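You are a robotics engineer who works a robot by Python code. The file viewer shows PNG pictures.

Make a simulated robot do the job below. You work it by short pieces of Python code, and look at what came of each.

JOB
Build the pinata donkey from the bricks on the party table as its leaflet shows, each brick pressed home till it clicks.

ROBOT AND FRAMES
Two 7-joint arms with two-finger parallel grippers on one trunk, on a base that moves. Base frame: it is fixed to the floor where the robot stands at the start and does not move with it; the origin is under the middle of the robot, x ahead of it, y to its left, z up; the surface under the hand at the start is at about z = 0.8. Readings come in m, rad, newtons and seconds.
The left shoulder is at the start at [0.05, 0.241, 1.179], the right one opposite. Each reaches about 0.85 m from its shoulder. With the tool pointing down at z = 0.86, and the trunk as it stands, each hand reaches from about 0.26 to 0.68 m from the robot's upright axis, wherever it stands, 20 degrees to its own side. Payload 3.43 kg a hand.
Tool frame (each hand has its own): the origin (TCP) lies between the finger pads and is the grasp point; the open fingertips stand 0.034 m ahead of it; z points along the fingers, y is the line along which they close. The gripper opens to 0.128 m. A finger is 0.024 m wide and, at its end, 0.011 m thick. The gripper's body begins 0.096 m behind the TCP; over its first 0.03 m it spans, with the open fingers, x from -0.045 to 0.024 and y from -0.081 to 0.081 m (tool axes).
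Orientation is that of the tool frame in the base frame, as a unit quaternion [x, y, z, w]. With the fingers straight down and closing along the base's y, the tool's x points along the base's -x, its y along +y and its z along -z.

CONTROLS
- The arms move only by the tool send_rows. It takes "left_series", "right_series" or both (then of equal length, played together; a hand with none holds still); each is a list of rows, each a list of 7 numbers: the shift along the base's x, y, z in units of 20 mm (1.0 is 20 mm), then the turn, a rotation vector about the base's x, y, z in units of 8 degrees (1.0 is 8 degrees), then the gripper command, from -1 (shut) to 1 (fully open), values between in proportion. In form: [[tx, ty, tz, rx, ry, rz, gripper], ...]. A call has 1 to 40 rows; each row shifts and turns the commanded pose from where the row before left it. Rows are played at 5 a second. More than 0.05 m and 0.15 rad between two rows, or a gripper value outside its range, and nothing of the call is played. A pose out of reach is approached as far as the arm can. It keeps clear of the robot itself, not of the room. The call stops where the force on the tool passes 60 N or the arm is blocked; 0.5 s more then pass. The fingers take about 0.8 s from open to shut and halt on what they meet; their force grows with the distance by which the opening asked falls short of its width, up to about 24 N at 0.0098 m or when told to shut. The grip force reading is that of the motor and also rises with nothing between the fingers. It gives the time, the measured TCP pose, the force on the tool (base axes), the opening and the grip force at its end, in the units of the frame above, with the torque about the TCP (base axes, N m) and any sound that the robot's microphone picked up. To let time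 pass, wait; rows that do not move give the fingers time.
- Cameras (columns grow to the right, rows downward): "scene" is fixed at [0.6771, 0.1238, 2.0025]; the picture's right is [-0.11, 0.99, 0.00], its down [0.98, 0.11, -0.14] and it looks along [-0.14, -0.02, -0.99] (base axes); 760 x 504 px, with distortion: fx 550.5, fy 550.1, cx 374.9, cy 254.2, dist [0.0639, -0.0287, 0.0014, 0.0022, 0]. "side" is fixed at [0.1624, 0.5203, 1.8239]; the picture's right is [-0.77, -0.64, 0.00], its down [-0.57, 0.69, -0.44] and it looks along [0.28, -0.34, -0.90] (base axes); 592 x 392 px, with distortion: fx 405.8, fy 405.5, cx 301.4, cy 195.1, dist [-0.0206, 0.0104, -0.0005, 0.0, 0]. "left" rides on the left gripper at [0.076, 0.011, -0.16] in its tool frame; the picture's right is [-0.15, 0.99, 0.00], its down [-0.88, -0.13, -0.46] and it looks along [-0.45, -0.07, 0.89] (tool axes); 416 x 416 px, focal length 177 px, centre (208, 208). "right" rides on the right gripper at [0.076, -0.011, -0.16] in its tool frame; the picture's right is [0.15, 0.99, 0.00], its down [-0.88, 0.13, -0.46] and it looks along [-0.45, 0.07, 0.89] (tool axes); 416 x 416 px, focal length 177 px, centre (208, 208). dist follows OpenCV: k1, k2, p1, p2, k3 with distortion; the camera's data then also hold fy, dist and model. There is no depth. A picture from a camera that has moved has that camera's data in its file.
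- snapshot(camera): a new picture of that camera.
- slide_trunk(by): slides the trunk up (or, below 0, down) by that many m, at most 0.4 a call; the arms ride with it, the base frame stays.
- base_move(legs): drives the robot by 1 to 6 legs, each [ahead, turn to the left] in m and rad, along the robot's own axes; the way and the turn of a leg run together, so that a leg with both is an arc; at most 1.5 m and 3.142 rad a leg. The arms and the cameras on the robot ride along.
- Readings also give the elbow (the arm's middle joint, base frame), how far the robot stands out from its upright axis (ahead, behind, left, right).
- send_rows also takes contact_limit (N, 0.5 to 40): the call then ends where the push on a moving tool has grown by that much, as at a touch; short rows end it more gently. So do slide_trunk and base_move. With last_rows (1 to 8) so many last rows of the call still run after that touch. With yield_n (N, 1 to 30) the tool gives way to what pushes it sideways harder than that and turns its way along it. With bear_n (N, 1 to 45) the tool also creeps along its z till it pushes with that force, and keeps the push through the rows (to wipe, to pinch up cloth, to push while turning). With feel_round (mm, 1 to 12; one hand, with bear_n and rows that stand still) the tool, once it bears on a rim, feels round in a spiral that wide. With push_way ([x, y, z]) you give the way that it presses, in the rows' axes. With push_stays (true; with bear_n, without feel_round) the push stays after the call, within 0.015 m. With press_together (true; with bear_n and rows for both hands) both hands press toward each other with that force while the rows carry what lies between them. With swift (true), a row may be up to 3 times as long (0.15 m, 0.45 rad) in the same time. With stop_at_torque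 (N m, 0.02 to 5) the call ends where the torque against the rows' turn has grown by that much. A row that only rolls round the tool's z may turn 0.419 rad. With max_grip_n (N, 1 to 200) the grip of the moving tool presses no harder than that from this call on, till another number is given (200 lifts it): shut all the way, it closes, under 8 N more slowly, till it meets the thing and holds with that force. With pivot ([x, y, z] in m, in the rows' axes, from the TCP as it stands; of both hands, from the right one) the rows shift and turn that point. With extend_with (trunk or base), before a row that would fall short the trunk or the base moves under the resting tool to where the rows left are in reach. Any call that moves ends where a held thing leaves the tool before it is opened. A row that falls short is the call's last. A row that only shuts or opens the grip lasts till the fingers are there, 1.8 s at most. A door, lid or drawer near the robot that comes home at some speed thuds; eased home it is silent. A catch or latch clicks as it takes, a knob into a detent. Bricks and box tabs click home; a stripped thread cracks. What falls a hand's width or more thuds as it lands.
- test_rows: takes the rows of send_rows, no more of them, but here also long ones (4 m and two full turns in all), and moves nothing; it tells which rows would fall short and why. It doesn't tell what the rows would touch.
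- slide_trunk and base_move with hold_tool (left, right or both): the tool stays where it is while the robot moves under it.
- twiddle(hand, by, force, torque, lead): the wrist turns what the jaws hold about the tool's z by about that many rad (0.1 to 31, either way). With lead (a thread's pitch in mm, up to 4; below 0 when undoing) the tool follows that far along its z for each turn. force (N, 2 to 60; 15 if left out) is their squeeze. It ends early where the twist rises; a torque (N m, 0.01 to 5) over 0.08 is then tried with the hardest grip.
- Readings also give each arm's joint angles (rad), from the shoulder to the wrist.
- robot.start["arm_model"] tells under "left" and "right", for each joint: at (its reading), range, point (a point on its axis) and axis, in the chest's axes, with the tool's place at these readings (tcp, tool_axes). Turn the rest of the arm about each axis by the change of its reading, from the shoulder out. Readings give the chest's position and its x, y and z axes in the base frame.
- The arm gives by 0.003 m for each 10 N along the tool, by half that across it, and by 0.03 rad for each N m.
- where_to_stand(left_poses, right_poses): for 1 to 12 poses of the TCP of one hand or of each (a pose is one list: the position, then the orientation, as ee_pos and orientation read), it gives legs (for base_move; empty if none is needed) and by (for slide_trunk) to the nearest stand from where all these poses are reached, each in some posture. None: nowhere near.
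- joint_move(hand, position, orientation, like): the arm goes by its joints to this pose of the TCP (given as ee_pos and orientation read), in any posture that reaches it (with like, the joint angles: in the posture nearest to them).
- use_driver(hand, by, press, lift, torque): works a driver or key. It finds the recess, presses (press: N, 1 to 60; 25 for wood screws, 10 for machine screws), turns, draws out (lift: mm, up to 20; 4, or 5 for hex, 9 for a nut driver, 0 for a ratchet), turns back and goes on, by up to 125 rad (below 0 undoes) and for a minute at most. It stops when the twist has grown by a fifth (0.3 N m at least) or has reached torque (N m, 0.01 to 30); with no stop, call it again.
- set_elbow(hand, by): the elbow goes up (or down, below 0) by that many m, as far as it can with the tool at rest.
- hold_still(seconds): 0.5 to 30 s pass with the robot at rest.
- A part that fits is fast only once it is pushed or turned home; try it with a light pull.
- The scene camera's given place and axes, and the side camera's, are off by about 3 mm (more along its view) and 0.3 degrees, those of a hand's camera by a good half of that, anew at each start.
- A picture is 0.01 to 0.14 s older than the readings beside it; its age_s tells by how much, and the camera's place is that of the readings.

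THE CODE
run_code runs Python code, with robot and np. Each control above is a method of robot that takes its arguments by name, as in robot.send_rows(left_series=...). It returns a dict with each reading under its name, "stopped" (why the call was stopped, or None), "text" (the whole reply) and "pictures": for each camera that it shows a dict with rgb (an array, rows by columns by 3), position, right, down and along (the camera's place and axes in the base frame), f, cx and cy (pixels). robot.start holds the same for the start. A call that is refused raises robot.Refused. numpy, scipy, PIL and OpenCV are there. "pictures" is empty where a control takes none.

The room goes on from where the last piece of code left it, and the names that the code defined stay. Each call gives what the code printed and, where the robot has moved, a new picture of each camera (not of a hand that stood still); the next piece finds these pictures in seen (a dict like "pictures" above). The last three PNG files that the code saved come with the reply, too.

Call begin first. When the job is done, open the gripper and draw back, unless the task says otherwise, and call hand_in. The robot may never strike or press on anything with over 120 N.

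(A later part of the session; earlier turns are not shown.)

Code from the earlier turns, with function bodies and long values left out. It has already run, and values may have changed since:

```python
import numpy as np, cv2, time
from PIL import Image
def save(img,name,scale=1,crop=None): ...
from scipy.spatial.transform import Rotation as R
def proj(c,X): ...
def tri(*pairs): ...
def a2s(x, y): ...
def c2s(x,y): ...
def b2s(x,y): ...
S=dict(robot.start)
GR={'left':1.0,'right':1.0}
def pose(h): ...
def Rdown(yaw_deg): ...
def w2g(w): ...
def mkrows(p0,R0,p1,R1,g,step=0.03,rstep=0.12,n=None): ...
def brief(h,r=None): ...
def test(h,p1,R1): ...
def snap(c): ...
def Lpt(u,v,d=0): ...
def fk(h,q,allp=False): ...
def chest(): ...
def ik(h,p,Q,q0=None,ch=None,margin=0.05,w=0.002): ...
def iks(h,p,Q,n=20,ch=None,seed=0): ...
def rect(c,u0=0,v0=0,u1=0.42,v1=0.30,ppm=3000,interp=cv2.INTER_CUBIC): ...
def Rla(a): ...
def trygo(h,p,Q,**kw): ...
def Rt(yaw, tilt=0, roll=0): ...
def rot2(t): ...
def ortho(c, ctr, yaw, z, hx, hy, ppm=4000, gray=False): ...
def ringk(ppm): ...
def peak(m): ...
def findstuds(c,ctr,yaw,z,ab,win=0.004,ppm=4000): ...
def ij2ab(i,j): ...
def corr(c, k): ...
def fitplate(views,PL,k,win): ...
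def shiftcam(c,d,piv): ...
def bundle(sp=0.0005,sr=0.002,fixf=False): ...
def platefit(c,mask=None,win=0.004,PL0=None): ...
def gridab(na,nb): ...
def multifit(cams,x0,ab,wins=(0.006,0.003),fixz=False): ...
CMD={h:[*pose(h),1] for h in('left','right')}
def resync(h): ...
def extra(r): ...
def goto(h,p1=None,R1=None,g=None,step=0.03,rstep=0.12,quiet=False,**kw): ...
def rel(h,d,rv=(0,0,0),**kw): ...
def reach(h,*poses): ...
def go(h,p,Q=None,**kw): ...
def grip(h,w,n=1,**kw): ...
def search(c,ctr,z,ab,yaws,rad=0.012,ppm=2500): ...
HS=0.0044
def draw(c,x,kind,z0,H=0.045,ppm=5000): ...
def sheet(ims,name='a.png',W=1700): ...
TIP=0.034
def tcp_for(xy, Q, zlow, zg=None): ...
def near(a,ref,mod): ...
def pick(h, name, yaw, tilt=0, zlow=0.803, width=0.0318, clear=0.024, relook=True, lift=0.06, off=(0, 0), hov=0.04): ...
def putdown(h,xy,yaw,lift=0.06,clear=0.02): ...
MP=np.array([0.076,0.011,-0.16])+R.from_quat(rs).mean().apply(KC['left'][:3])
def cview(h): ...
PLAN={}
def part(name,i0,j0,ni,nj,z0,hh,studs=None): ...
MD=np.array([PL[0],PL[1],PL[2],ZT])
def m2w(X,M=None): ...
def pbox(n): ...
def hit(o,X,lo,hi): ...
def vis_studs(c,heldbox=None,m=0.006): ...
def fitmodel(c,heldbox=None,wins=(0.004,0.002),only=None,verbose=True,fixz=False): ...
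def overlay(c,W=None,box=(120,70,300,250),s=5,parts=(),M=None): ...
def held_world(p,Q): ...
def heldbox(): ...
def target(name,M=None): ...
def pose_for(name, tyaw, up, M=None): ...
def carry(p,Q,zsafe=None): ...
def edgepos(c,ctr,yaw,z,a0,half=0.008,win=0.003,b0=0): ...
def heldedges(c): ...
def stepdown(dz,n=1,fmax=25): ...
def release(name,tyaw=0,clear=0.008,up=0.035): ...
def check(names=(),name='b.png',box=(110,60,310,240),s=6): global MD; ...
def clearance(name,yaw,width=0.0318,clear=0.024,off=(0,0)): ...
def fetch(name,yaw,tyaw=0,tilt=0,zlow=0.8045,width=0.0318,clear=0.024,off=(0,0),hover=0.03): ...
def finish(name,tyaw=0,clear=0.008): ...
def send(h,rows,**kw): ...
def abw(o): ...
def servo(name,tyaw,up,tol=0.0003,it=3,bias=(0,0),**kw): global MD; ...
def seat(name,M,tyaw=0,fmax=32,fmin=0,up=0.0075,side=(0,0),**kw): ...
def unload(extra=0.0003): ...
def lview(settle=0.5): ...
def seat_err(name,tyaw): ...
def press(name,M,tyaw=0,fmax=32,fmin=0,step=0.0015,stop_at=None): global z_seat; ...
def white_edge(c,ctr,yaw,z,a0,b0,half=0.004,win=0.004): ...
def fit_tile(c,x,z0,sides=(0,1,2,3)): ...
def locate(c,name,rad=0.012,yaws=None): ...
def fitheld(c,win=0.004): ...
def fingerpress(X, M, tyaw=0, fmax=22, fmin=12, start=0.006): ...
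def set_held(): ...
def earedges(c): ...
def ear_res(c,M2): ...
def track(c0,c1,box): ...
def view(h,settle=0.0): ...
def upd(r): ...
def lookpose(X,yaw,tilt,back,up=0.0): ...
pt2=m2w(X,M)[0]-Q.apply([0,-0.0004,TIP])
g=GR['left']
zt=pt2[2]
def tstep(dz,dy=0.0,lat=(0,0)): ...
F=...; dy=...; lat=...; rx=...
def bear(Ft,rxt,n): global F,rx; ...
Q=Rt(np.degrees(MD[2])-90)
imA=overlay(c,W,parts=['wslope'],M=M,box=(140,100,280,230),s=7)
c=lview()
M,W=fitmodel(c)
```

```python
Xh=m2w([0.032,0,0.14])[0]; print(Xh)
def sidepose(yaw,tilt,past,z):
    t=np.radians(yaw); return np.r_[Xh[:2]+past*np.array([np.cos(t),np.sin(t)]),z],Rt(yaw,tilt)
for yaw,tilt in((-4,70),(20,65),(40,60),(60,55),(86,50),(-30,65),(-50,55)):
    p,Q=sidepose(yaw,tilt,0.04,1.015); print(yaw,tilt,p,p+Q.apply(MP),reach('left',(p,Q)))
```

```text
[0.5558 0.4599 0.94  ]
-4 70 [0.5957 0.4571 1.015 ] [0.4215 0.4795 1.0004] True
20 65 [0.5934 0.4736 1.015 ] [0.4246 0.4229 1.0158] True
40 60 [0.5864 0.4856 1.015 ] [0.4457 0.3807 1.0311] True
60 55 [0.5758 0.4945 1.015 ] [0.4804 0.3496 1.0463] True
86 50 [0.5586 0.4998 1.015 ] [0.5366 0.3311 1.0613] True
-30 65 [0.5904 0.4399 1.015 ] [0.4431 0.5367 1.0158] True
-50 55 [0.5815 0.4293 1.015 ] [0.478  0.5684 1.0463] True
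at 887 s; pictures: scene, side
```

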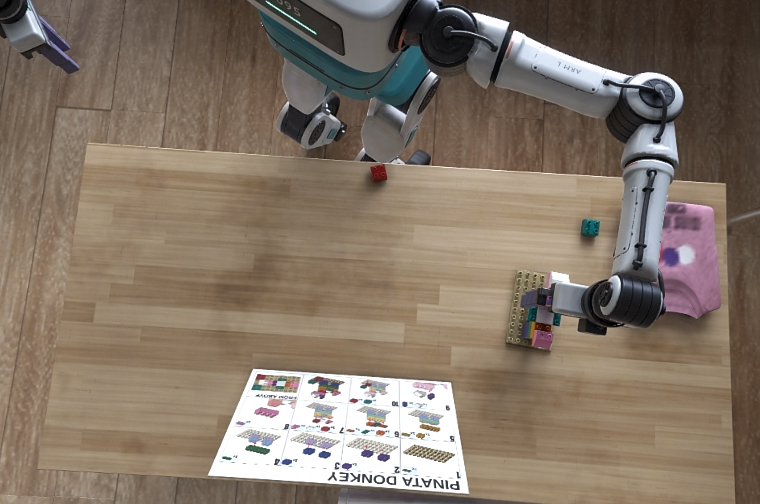

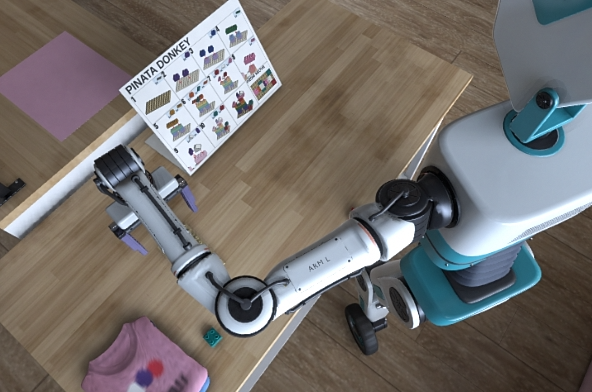

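```python
IV=[]
def headcrop(c,s=7,hw=60,hh=65):
    uv=proj(c,m2w([0.025,0,0.125])[0]); x=int(np.clip(uv[0],hw,415-hw));y=int(np.clip(uv[1],hh,415-hh))
    return cv2.resize(np.ascontiguousarray(c['rgb'][y-hh:y+hh,x-hw:x+hw][::-1,::-1]),None,fx=s,fy=s,interpolation=cv2.INTER_CUBIC)
for yaw,tilt,past in((-4,35,0.04),(-4,70,0.05),(30,62,0.05),(60,55,0.06),(86,50,0.06)):
    p,Q=sidepose(yaw,tilt,past,1.012); go('left',p,Q,quiet=True,rstep=0.07); print(S['left_elbow'],S['left_joint angles'])
    IV.append(lview())
    if S['left_elbow'][2]<0.98: break
sheet([headcrop(c) for c in IV[1:]],W=1700)
```

```text
[0.163, 0.4968, 1.1939] [1.491, 2.267, -1.452, 1.953, 1.566, -0.998, 0.126]
[0.0863, 0.4711, 1.1182] [1.759, 2.539, -1.866, 2.093, 1.337, -0.265, 0.009]
[0.1401, 0.4756, 1.0727] [2.021, 2.412, -1.932, 2.29, 0.384, -1.115, 1.063]
[0.2279, 0.4898, 1.0918] [2.131, 2.114, -2.009, 2.166, 0.391, -1.726, 1.436]
[0.2887, 0.4915, 1.1426] [1.958, 1.876, -1.908, 1.963, 0.656, -2.014, 1.861]
at 900 s; pictures: scene, left, side, a.png
```

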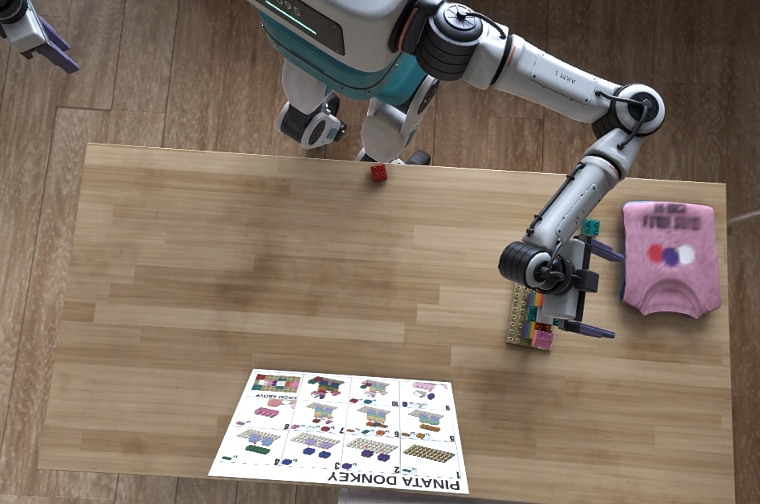

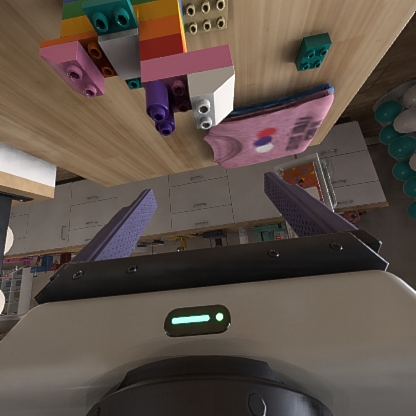

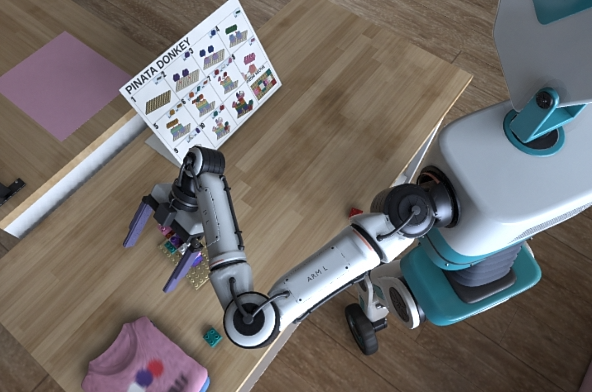

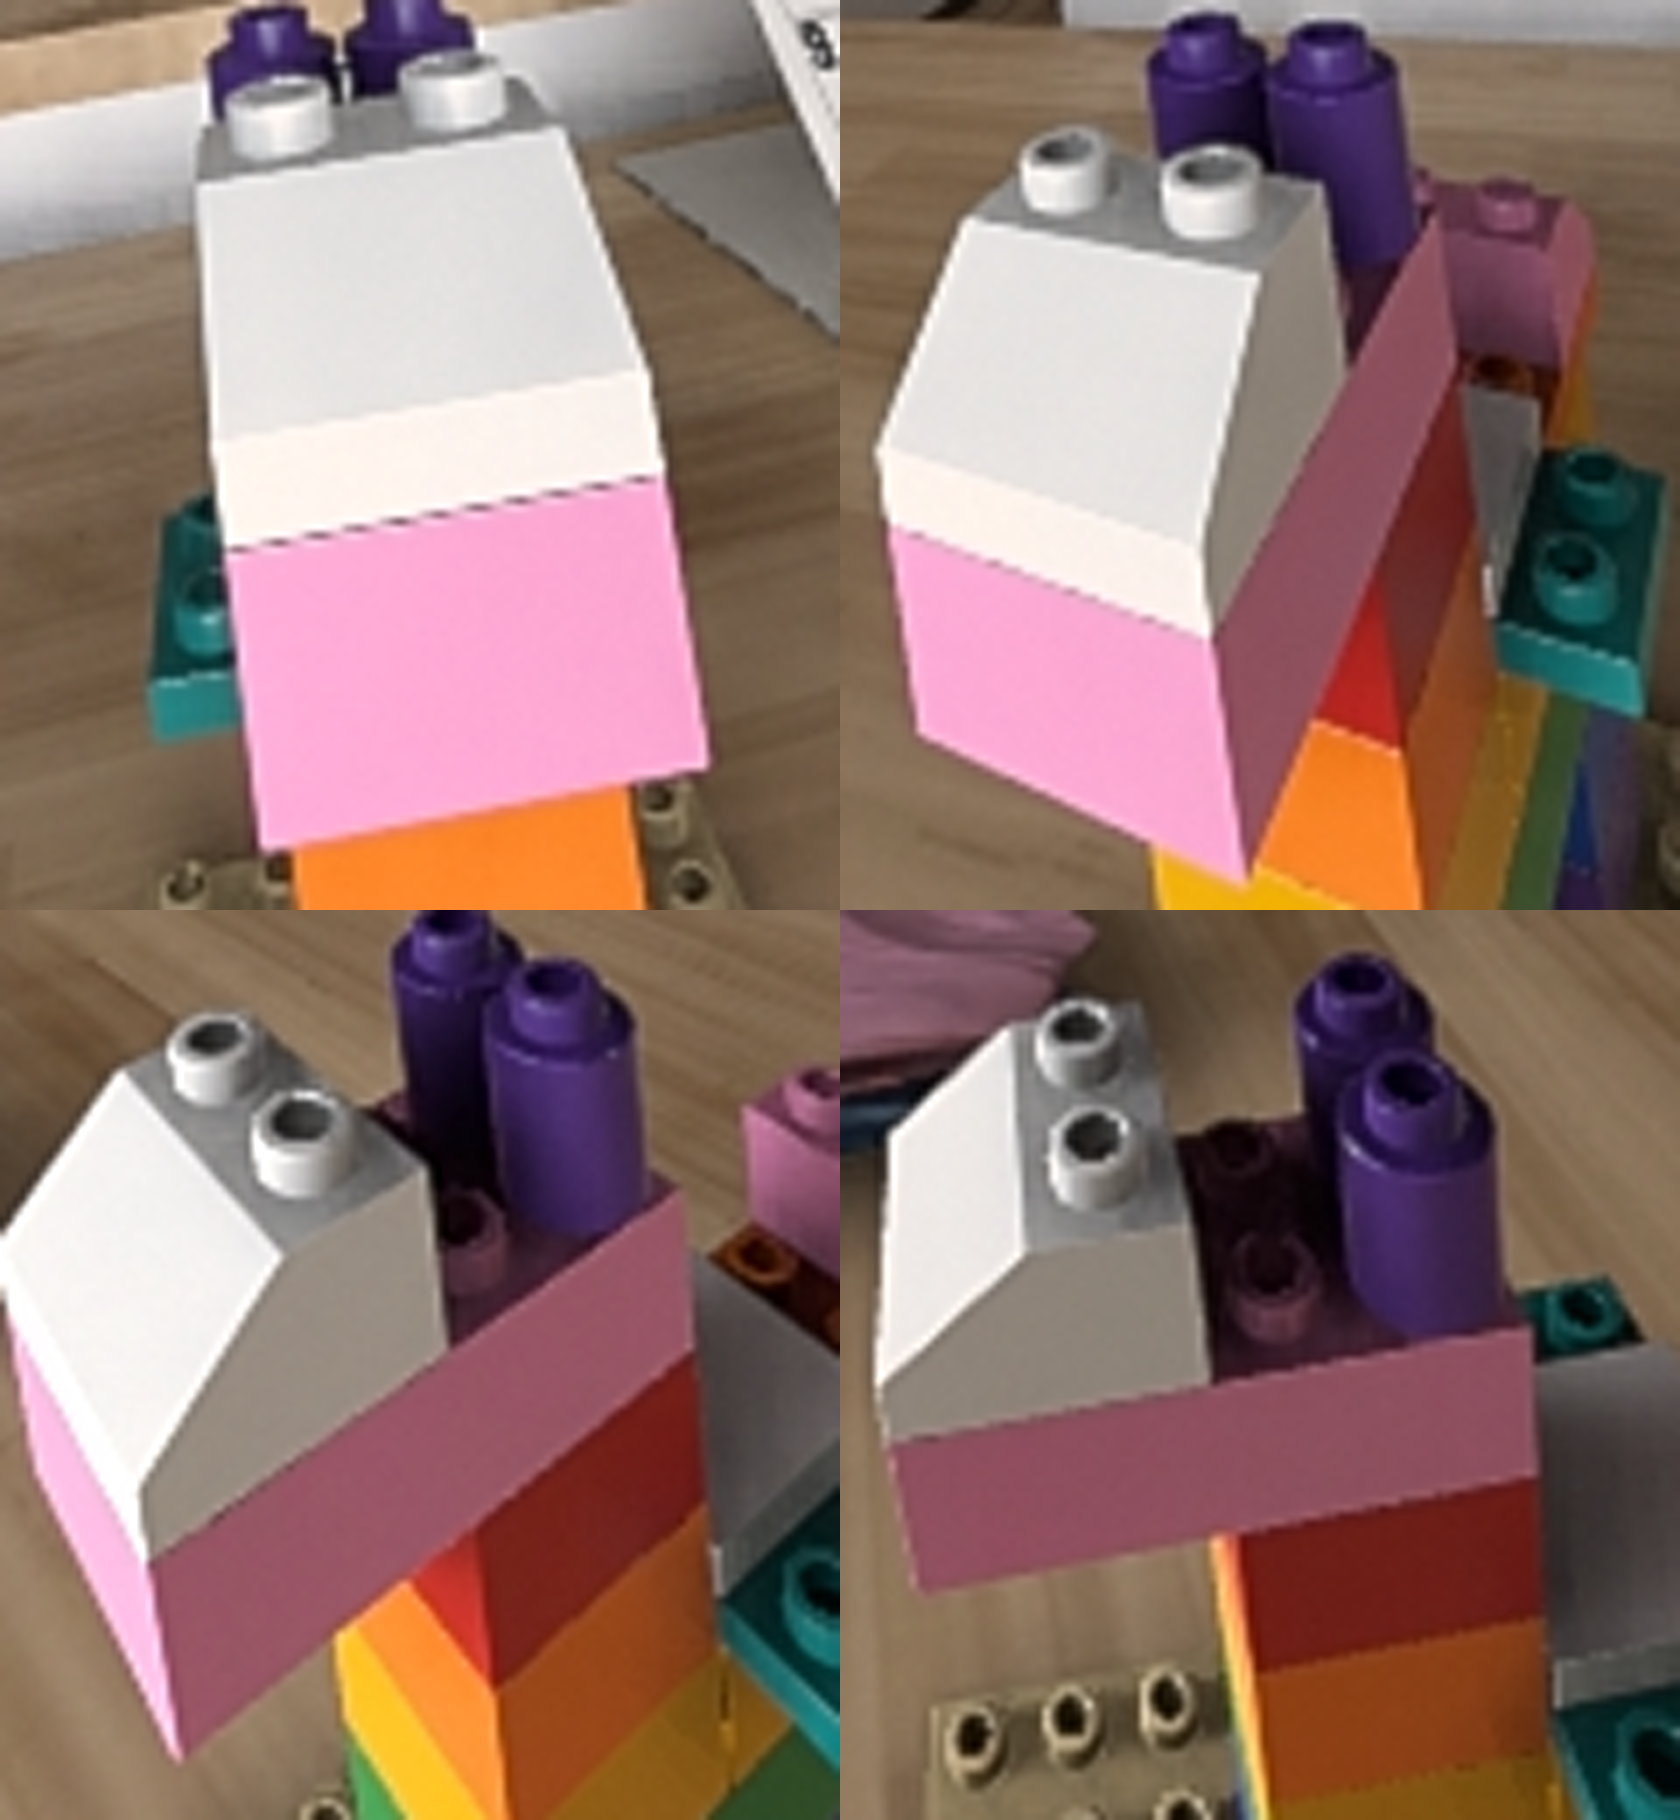

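```python
save(IV[1]['rgb'][::-1,::-1],'seam0.png',1)
yawm=np.degrees(MD[2])-90
go('left',np.r_[Xh[:2],1.035],Rt(yawm),quiet=True,rstep=0.07); grip('left',0.0358)
Qr=Rt(yawm)*R.from_euler('x',6.74,degrees=True); print(Qr.as_matrix()[:,1])
if Qr.as_matrix()[2,1]>0: Qr=Rt(yawm)*R.from_euler('x',-6.74,degrees=True)
zr=PLAN['wslope']['z0']+PLAN['wslope']['h']; X=np.array([0.0281,0,zr+0.00232])
pt=m2w(X)[0]-Qr.apply([0,-0.0004,TIP])
go('left',pt+[0,0,0.025],Qr,quiet=True); go('left',pt+[0,0,0.011],Qr,step=0.005,contact_limit=4,quiet=True)
def headfit(c):
    M,W=fitmodel(c,verbose=False)
    Xs=np.array([np.r_[ij2ab(7,j),zr+HS] for j in(2,3)]); o,uv,_=findstuds(c,M[:2],M[2],M[3]+zr+HS,Xs[:,:2],0.002)
    print('model',M,'slope studs off mm',((o[:,:2]-Xs[:,:2])*1000).round(2).tolist(),o[:,2].round(2)); return M,(o[:,0]-Xs[:,0]).mean(),W
c=lview(); M,da,W=headfit(c); pt=m2w(X+[da,0,0],M)[0]-Qr.apply([0,-0.0004,TIP]); print((pt-CMD['left'][0])*1000,S['left_width'])
Image.fromarray(overlay(c,W,parts=['wslope'],M=M,box=(160,130,260,230),s=10)).save('b.png')
```

```text
[-0.9901  0.0766 -0.1174]
model [0.5862 0.4566 3.0639 0.8019] slope studs off mm [[0.46, -0.0], [0.58, -0.65]] [0.6  0.66]
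[-1.9438 -0.7923 -9.1254] 0.0357
at 907 s; pictures: scene, left, side, seam0.png, b.png
```

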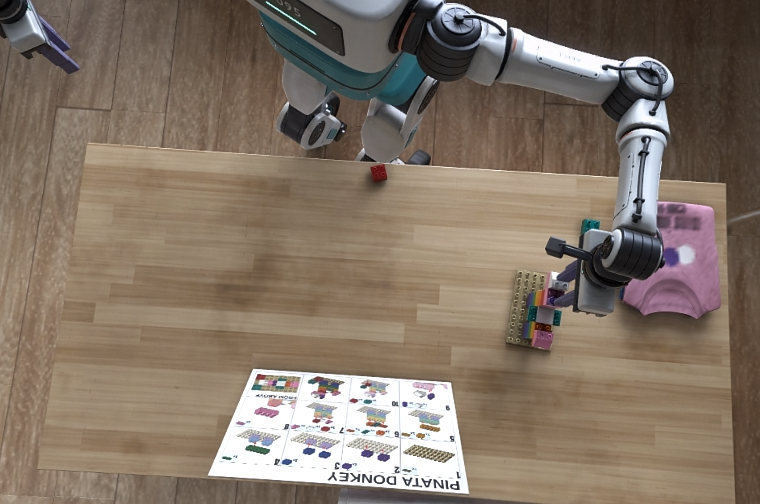

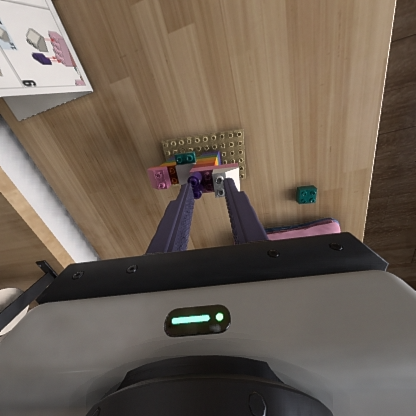

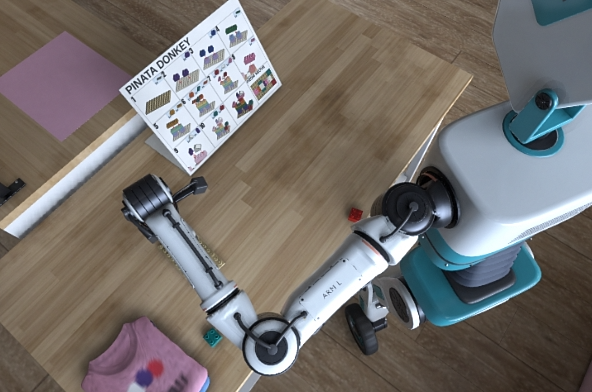

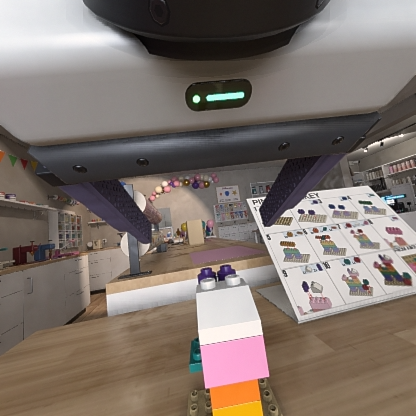

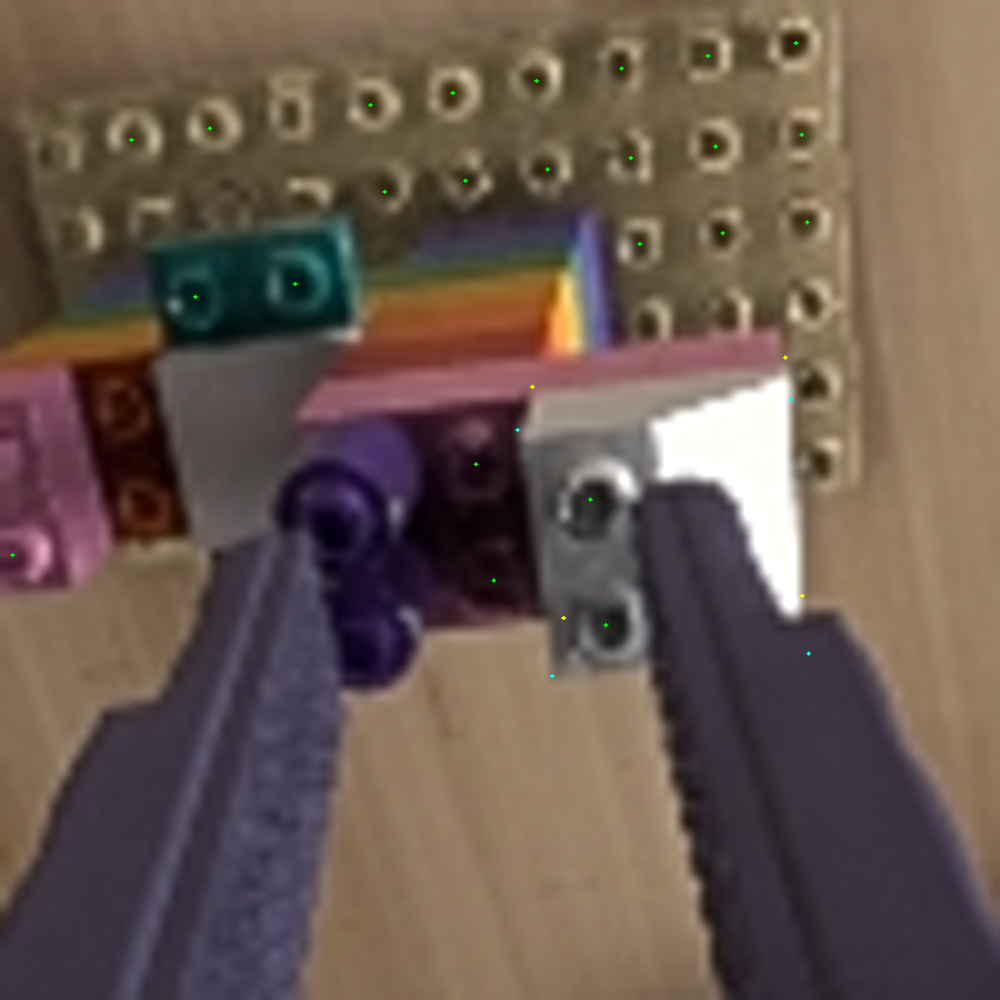

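```python
g=GR['left']
for up in(0.0065,0.0065,0.002):
    go('left',pt+[0,0,up],Qr,step=0.003,contact_limit=3,quiet=True)
    c=lview(); M,da,W=headfit(c); pt=m2w(X+[da,0,0],M)[0]-Qr.apply([0,-0.0004,TIP]); print((pt-CMD['left'][0])*1000,S['left_force'])
zt=pt[2]; Image.fromarray(overlay(c,W,parts=['wslope'],M=M,box=(160,130,260,230),s=10)).save('b.png')
def tstep(dz,dy=0.0,lat=(0,0)):
    tv=CMD['left'][1].apply([0,0,TIP])
    r=send('left',[[(lat[0]+TIP*dy)/0.02,lat[1]/0.02,-dz/0.02,0,dy/np.radians(8),0,g]]+[[0,0,0,0,0,0,g]]*4)
    F=np.array(S['left_mean force']);T=np.array(S['left_wrist_torque'])-np.cross(tv,F)
    rx=-T[1]/max(F[2],1); ry=T[0]/max(F[2],1)
    print('cmd %.1f meas %.1f'%((CMD['left'][0][2]-zt)*1000,(S['left_ee_pos'][2]-zt)*1000),'F',F,'load point mm x %.1f y %.1f'%(rx*1000,ry*1000),'w',S['left_width'])
    return r,F,rx
e=(pt-CMD['left'][0])[:2]; r,F,rx=tstep(0.001,0,e*0.7*(np.abs(e)>0.0003))
for k in range(8):
    if F[2]>5: break
    r,F,rx=tstep(0.001)
c=lview(0); save(c['rgb'],'a.png',10,(160,130,260,230))
```

```text
model [0.5871 0.4561 3.0631 0.8017] slope studs off mm [[1.16, -0.49], [0.86, -0.05]] [0.51 0.45]
[ 0.3459 -0.4035 -6.7792] [0.3, 0.4, -0.1]
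model [0.5871 0.4568 3.0656 0.8012] slope studs off mm [[0.79, -0.18], [0.68, -0.29]] [0.63 0.42]
[ 0.3123  0.5593 -7.0131] [-0.3, 0.0, 0.4]
model [0.5875 0.457  3.0654 0.8015] slope studs off mm [[0.7, -0.34], [0.15, 0.24]] [0.4  0.23]
[ 0.6819  0.2562 -1.6714] [0.0, -0.1, -0.3]
cmd 0.6 meas -0.5 F [ 0.03 -0.1   0.04] load point mm x 8.8 y 23.4 w 0.0357
cmd -0.5 meas -1.1 F [ 0.04 -0.03 -0.12] load point mm x -0.9 y -9.0 w 0.0357
cmd -1.5 meas -1.4 F [0.23 0.05 1.62] load point mm x 9.7 y -0.7 w 0.0359
cmd -2.5 meas -1.4 F [0.4  0.56 2.53] load point mm x 2.5 y -11.1 w 0.0359
cmd -3.5 meas -1.6 F [0.06 0.91 6.47] load point mm x 6.5 y -4.4 w 0.0359
at 916 s; pictures: scene, left, side, b.png, a.png
```

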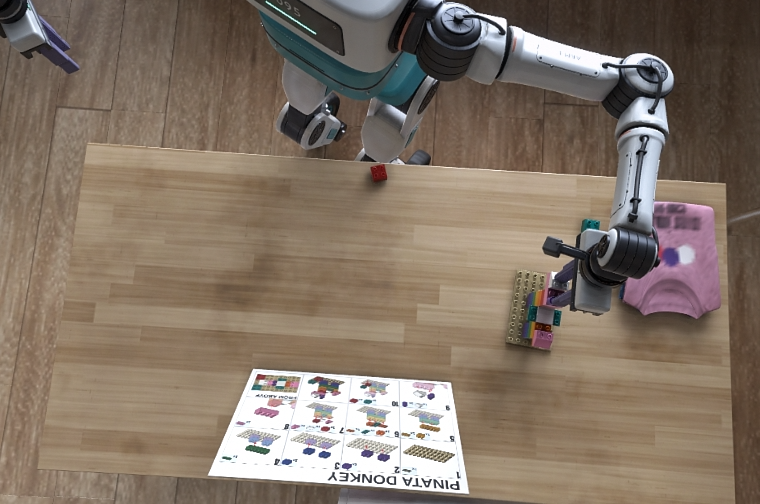

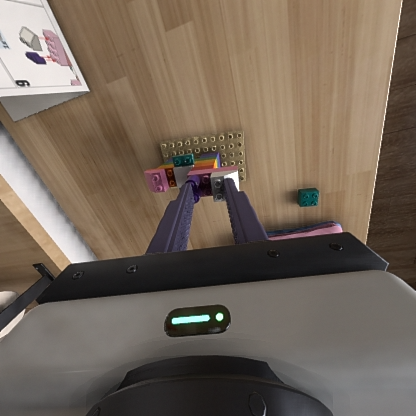

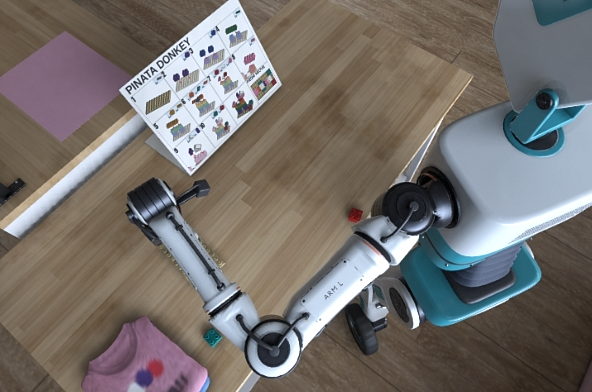

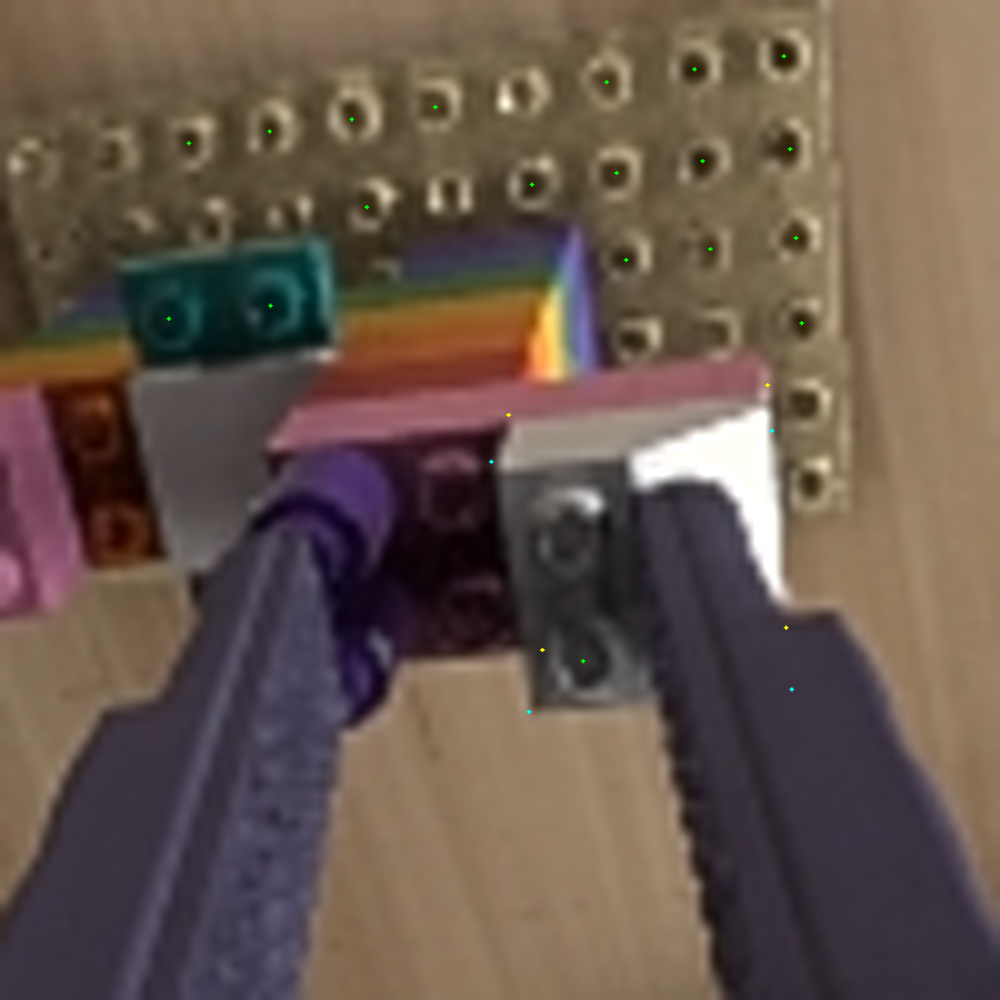

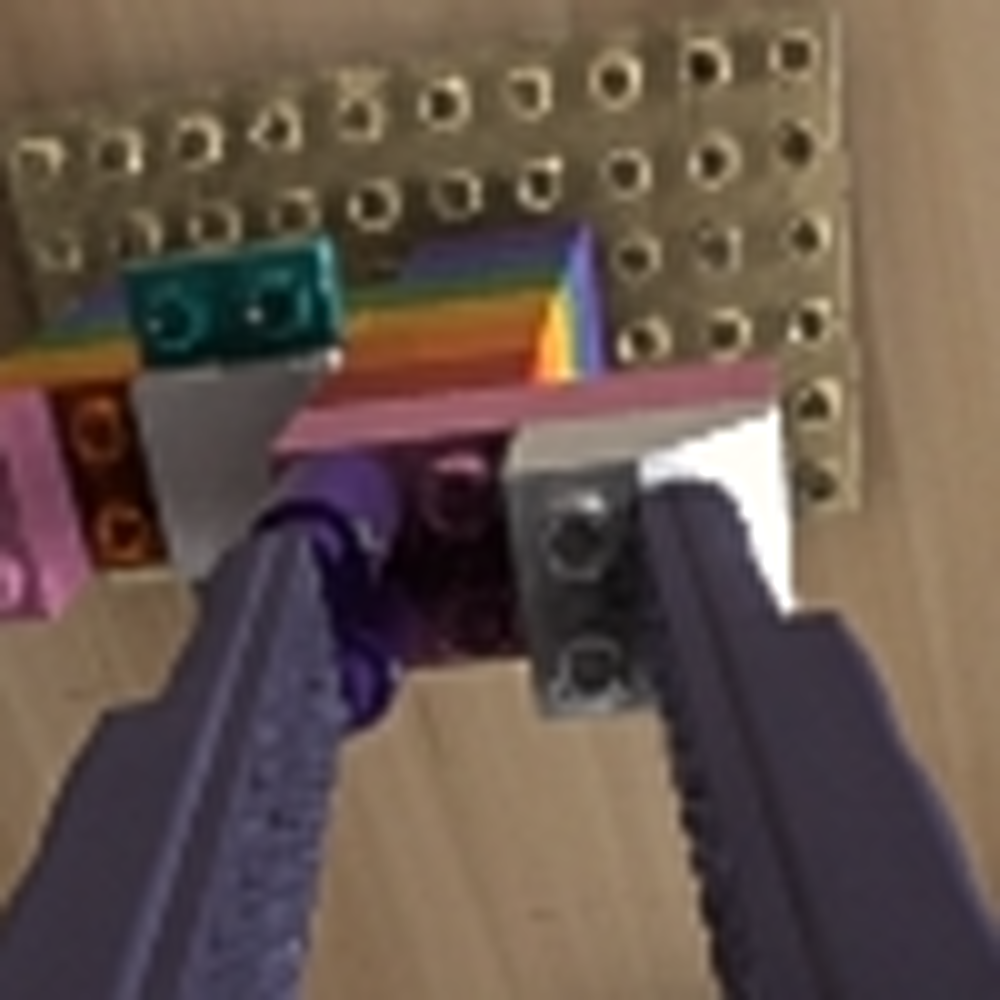

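```python
def bear(Ft,rxt,n):
    global F,rx
    for k in range(n):
        lat=np.clip((F[:2]-[-0.3,0])*0.00008,-0.0002,0.0002)*(np.abs(F[:2])>0.9)
        dy=float(np.clip(-(rx-rxt)*F[2]/33*0.6,-0.002,0.002)); dz=float(np.clip((Ft-F[2])/2200,-0.0012,0.0012))
        r,F,rx=tstep(dz,dy,lat)
        if r['stopped'] or F[2]>40 or np.linalg.norm(F[:2])>4 or S['left_width']>0.038 or S['left_ee_pos'][2]-zt<-0.0035: print('halt');break
bear(32,0.0,16); c=lview(0); save(c['rgb'],'a.png',10,(160,130,260,230))
```

```text
cmd -4.7 meas -1.5 F [-0.4   0.98  8.32] load point mm x 8.5 y 1.2 w 0.0359
cmd -5.9 meas -1.5 F [ 0.02  0.05 10.53] load point mm x 8.3 y 4.0 w 0.0359
cmd -7.1 meas -1.6 F [-0.66 -0.18 12.16] load point mm x 3.5 y -2.5 w 0.0359
cmd -8.3 meas -1.7 F [-0.75  0.27 13.86] load point mm x 4.9 y 6.2 w 0.0359
cmd -9.5 meas -1.7 F [-0.75  0.64 16.06] load point mm x 3.1 y -5.4 w 0.0363
cmd -10.7 meas -1.8 F [-1.18 -0.06 17.91] load point mm x 3.6 y -5.1 w 0.0363
cmd -11.9 meas -1.9 F [-1.15  0.69 20.53] load point mm x 0.6 y 8.9 w 0.036
cmd -13.1 meas -2.1 F [-1.33  1.43 22.59] load point mm x -2.3 y -6.2 w 0.036
cmd -14.3 meas -2.2 F [-1.71  1.52 26.26] load point mm x 1.0 y 9.0 w 0.0361
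cmd -15.5 meas -2.3 F [-1.94  1.69 28.44] load point mm x -1.9 y -6.6 w 0.0361
cmd -16.7 meas -2.3 F [-1.95  0.48 30.12] load point mm x -2.7 y -7.2 w 0.0365
cmd -17.5 meas -2.4 F [-2.56  1.69 31.91] load point mm x -2.7 y -5.5 w 0.0363
cmd -17.6 meas -2.4 F [-2.18  2.24 32.33] load point mm x -0.9 y 7.6 w 0.0363
cmd -17.4 meas -2.4 F [-2.02  1.96 32.15] load point mm x -2.0 y 7.3 w 0.0365
cmd -17.4 meas -2.4 F [-1.98  0.99 31.98] load point mm x -4.8 y -7.6 w 0.0365
cmd -17.4 meas -2.3 F [-2.24  1.06 32.16] load point mm x 1.1 y 7.0 w 0.0365
at 933 s; pictures: scene, side, a.png
```

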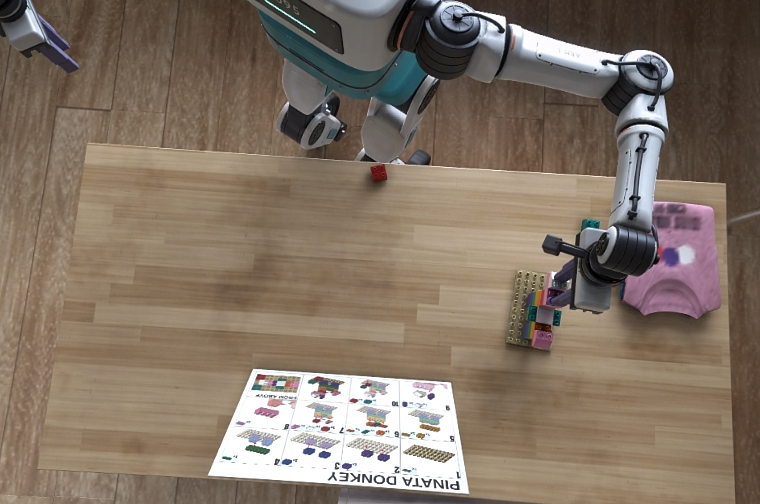

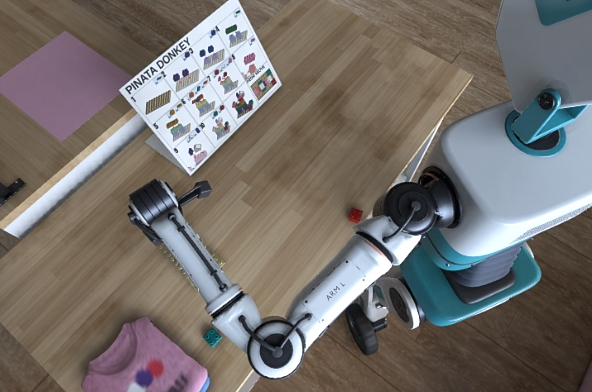

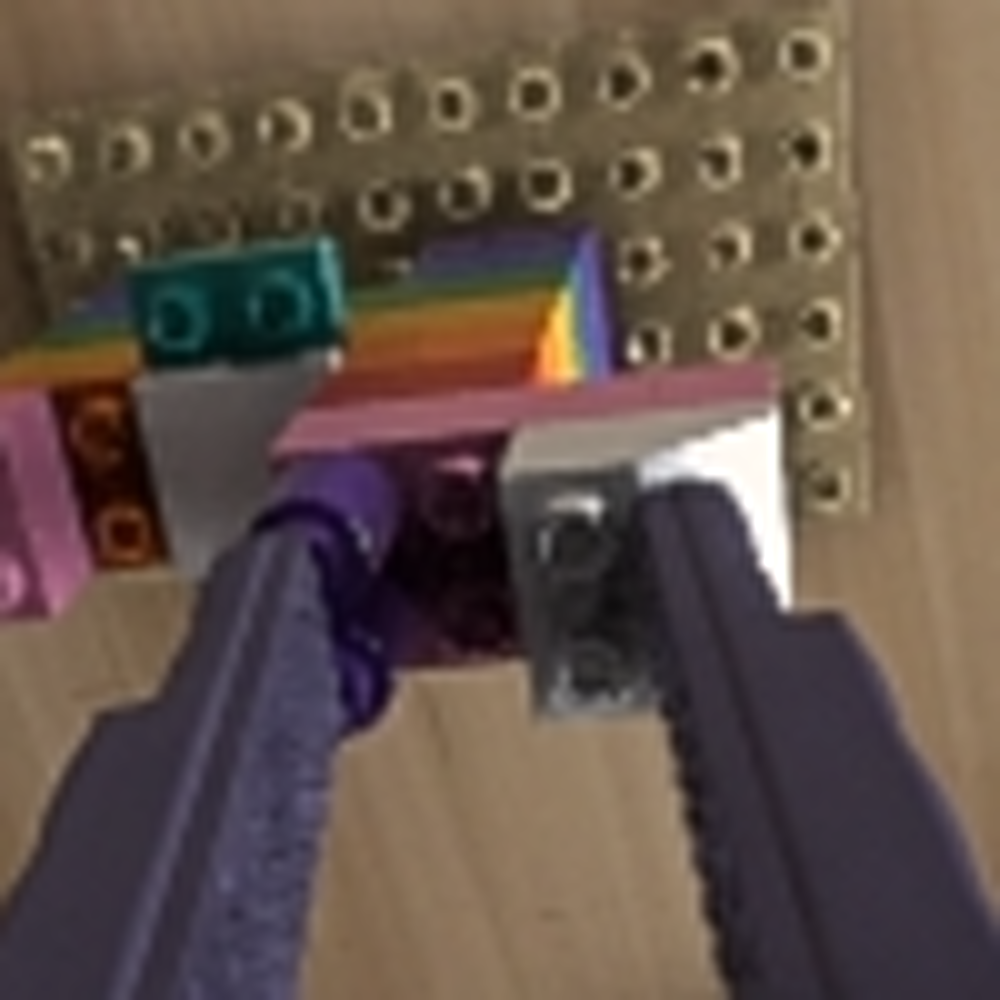

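```python
for k in range(2): rel('left',[0,0,0.008],step=0.002,quiet=True)
rel('left',[0,0,0.025],step=0.006); go('left',np.r_[Xh[:2],1.03],Rt(yawm),g=1.0,quiet=True)
go('left',CMD['left'][0]+[0.015,0.015,-0.01],Rt(yawm),quiet=True); c=lview(); M,W=fitmodel(c)
IV2=[]
for yaw,tilt,past in((86,50,0.06),(60,55,0.06),(30,62,0.05),(-4,70,0.05)):
    p,Q=sidepose(yaw,tilt,past,1.012); go('left',p,Q,quiet=True,rstep=0.07); IV2.append(lview())
    if S['left_elbow'][2]<0.98: break
sheet([headcrop(c) for c in IV2[::-1]],W=1700)
```

```text
left t=937.1 p [0.5531 0.4604 1.0199] rv [-5.42 -5.04 85.51] F [0.1, -0.5, -0.1] T [0.01, -0.01, 0.03] w 0.0357 gf 0.1 stop None
 model [0.586  0.4573] yaw 175.70 z 0.8029 n 27 / 33 e 0.17 d [-1.69 -0.09  2.86]
   px res: {'ear_a': (1, [0.66, 0.15]), 'ear_b': (1, [0.67, 0.28]), 'or23': (1, [-0.04, -0.04]), 'pslope': (2, [0.29, 0.05]), 'teal24': (3, [0.17, 0.04]), 'wslope': (2, [0.43, 0.48])}
at 950 s; pictures: scene, left, side, a.png
```

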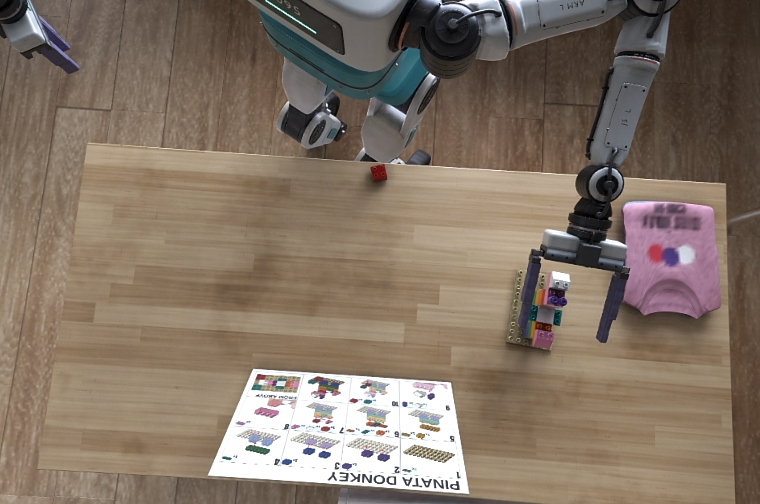

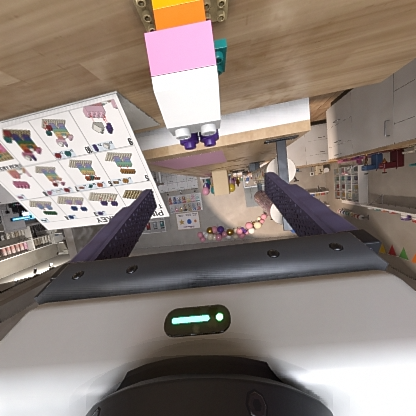

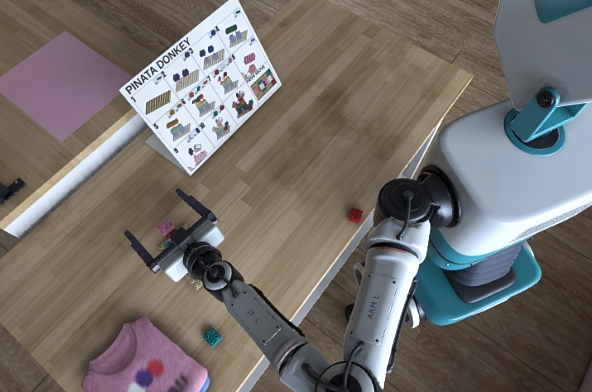

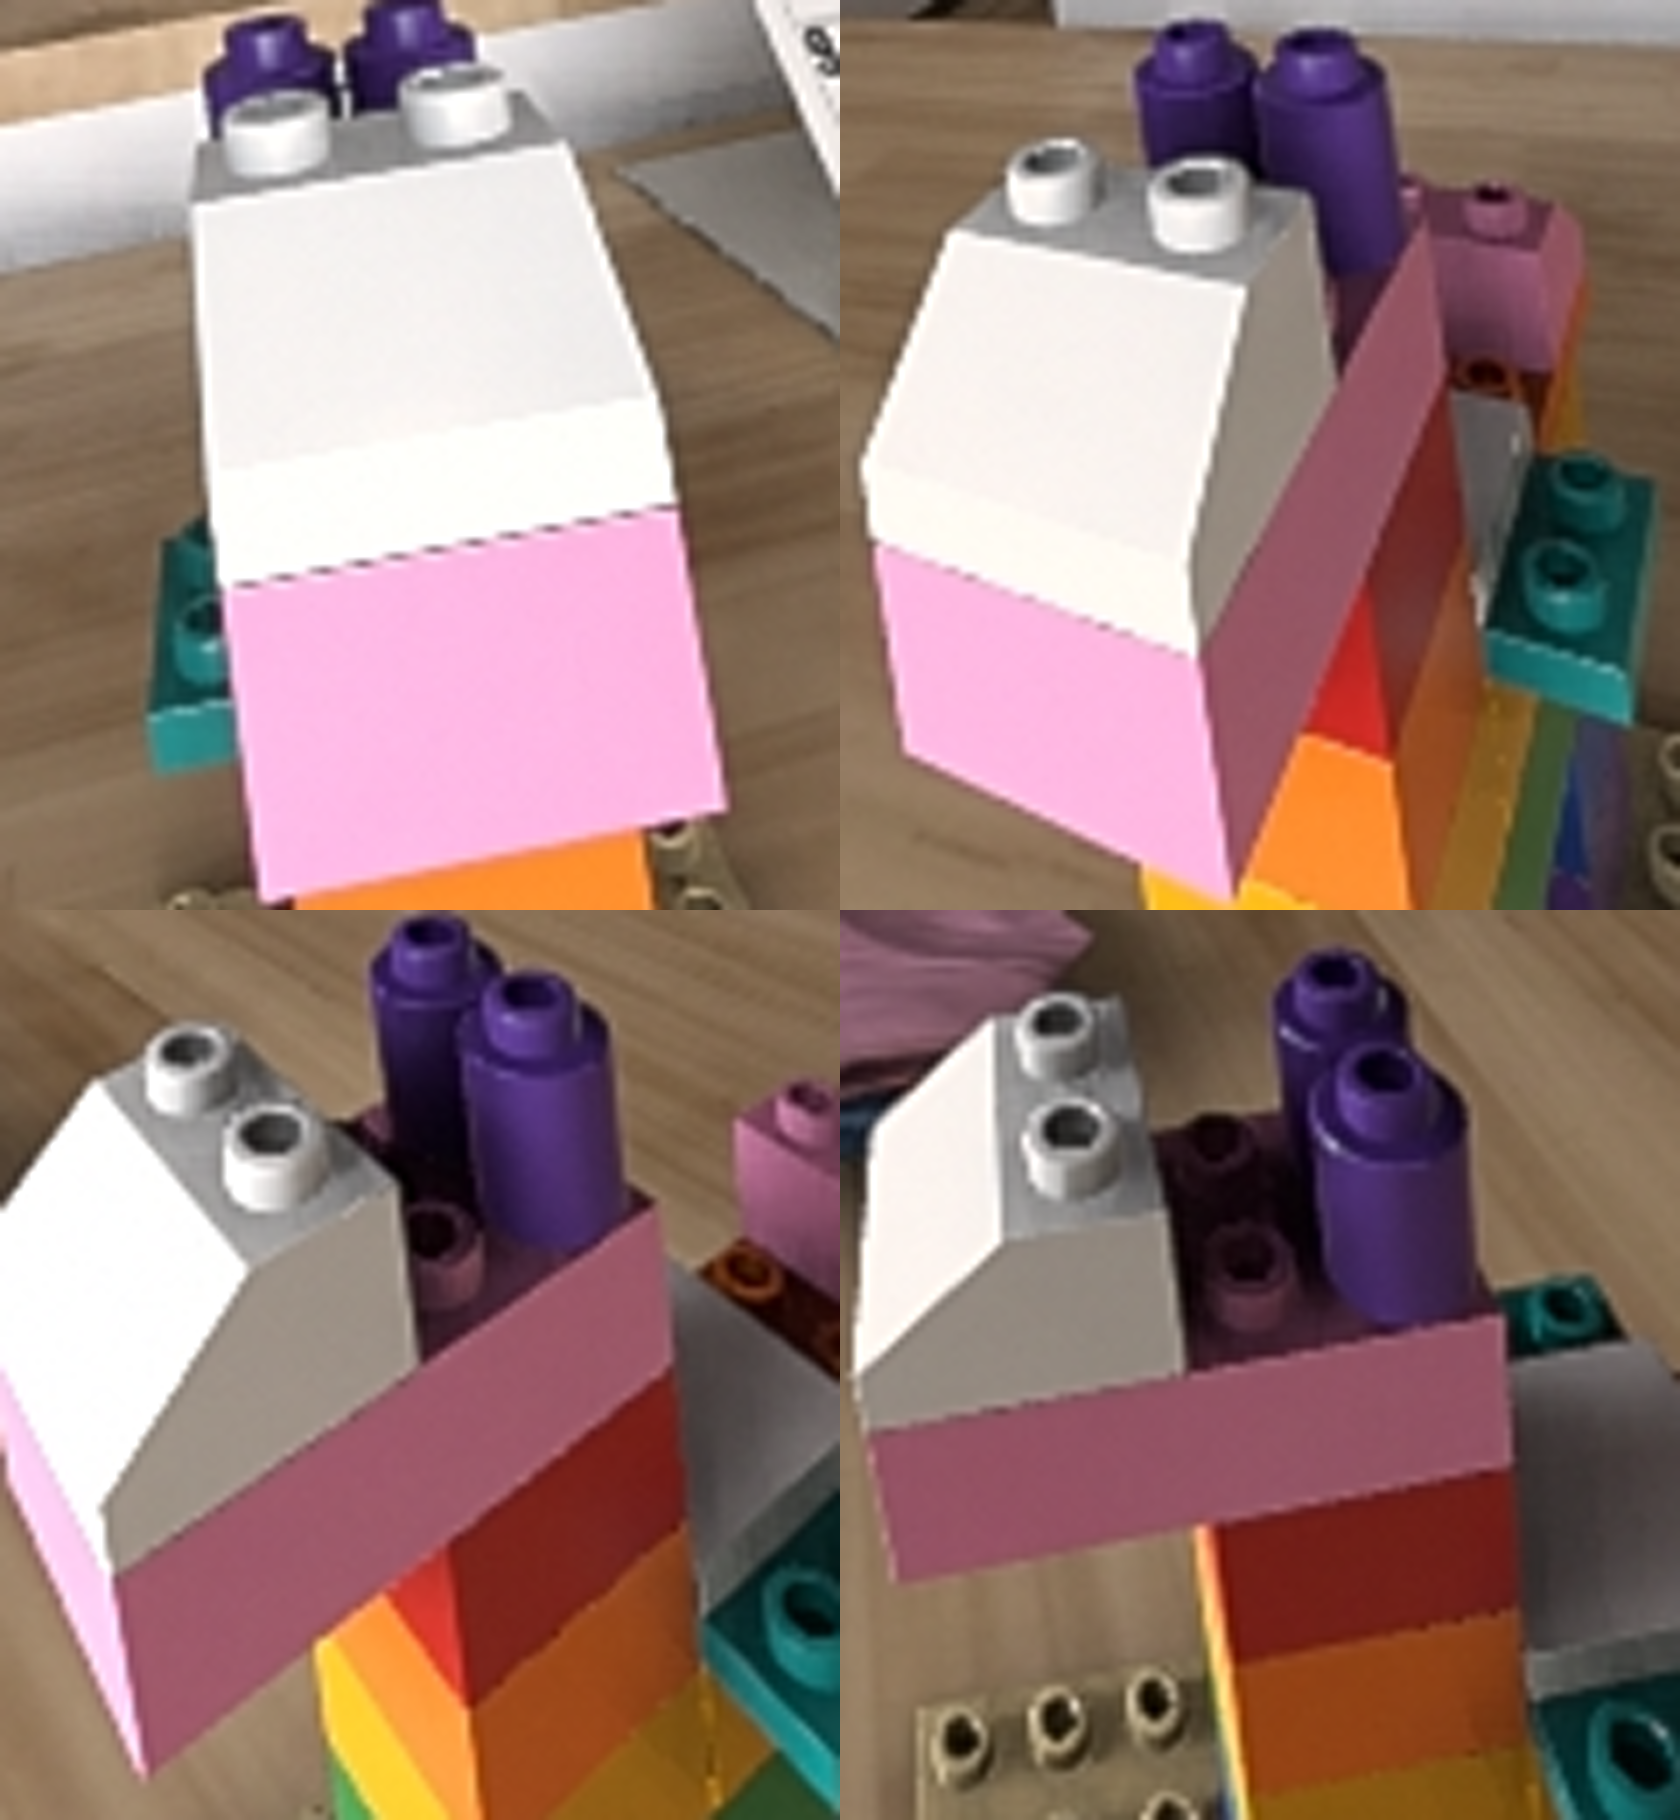

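```python
go('left',[0.60,0.45,1.05],Rt(-4,20),quiet=True,rstep=0.08); go('left',[0.58,0.20,1.05],Rt(-28))
r=upd(robot.base_move(legs=[[0.0,0.42]],contact_limit=10)); extra(r); print(S['robot x, y, heading']); resync('left');resync('right'); brief('left');brief('right')
print(reach('left',([0.40,0.15,1.0],Rt(-10)),([0.355,0.09,0.90],Rt(-10))))
```

```text
left hand would fall short: row 5, 6 (row 5: joint 2, 7 at its end (1 is at the shoulder); short by 0.044 m and 0.087 rad; another posture of the arm reaches the last pose; with extend_with the robot looks for a place from which the rows are in reach)
Traceback (most recent call last):
  File "code70", line 2, in <module>
    go('left',[0.60,0.45,1.05],Rt(-4,20),quiet=True,rstep=0.08); go('left',[0.58,0.20,1.05],Rt(-28))
                                                                 ~~^^^^^^^^^^^^^^^^^^^^^^^^^^^^^^^^^
  File "code17", line 39, in go
    if not reach(h,(p,Q)): raise RuntimeError('out of reach')
                           ^^^^^^^^^^^^^^^^^^^^^^^^^^^^^^^^^^
RuntimeError: out of reach
at 953 s; pictures: scene, left, side
```

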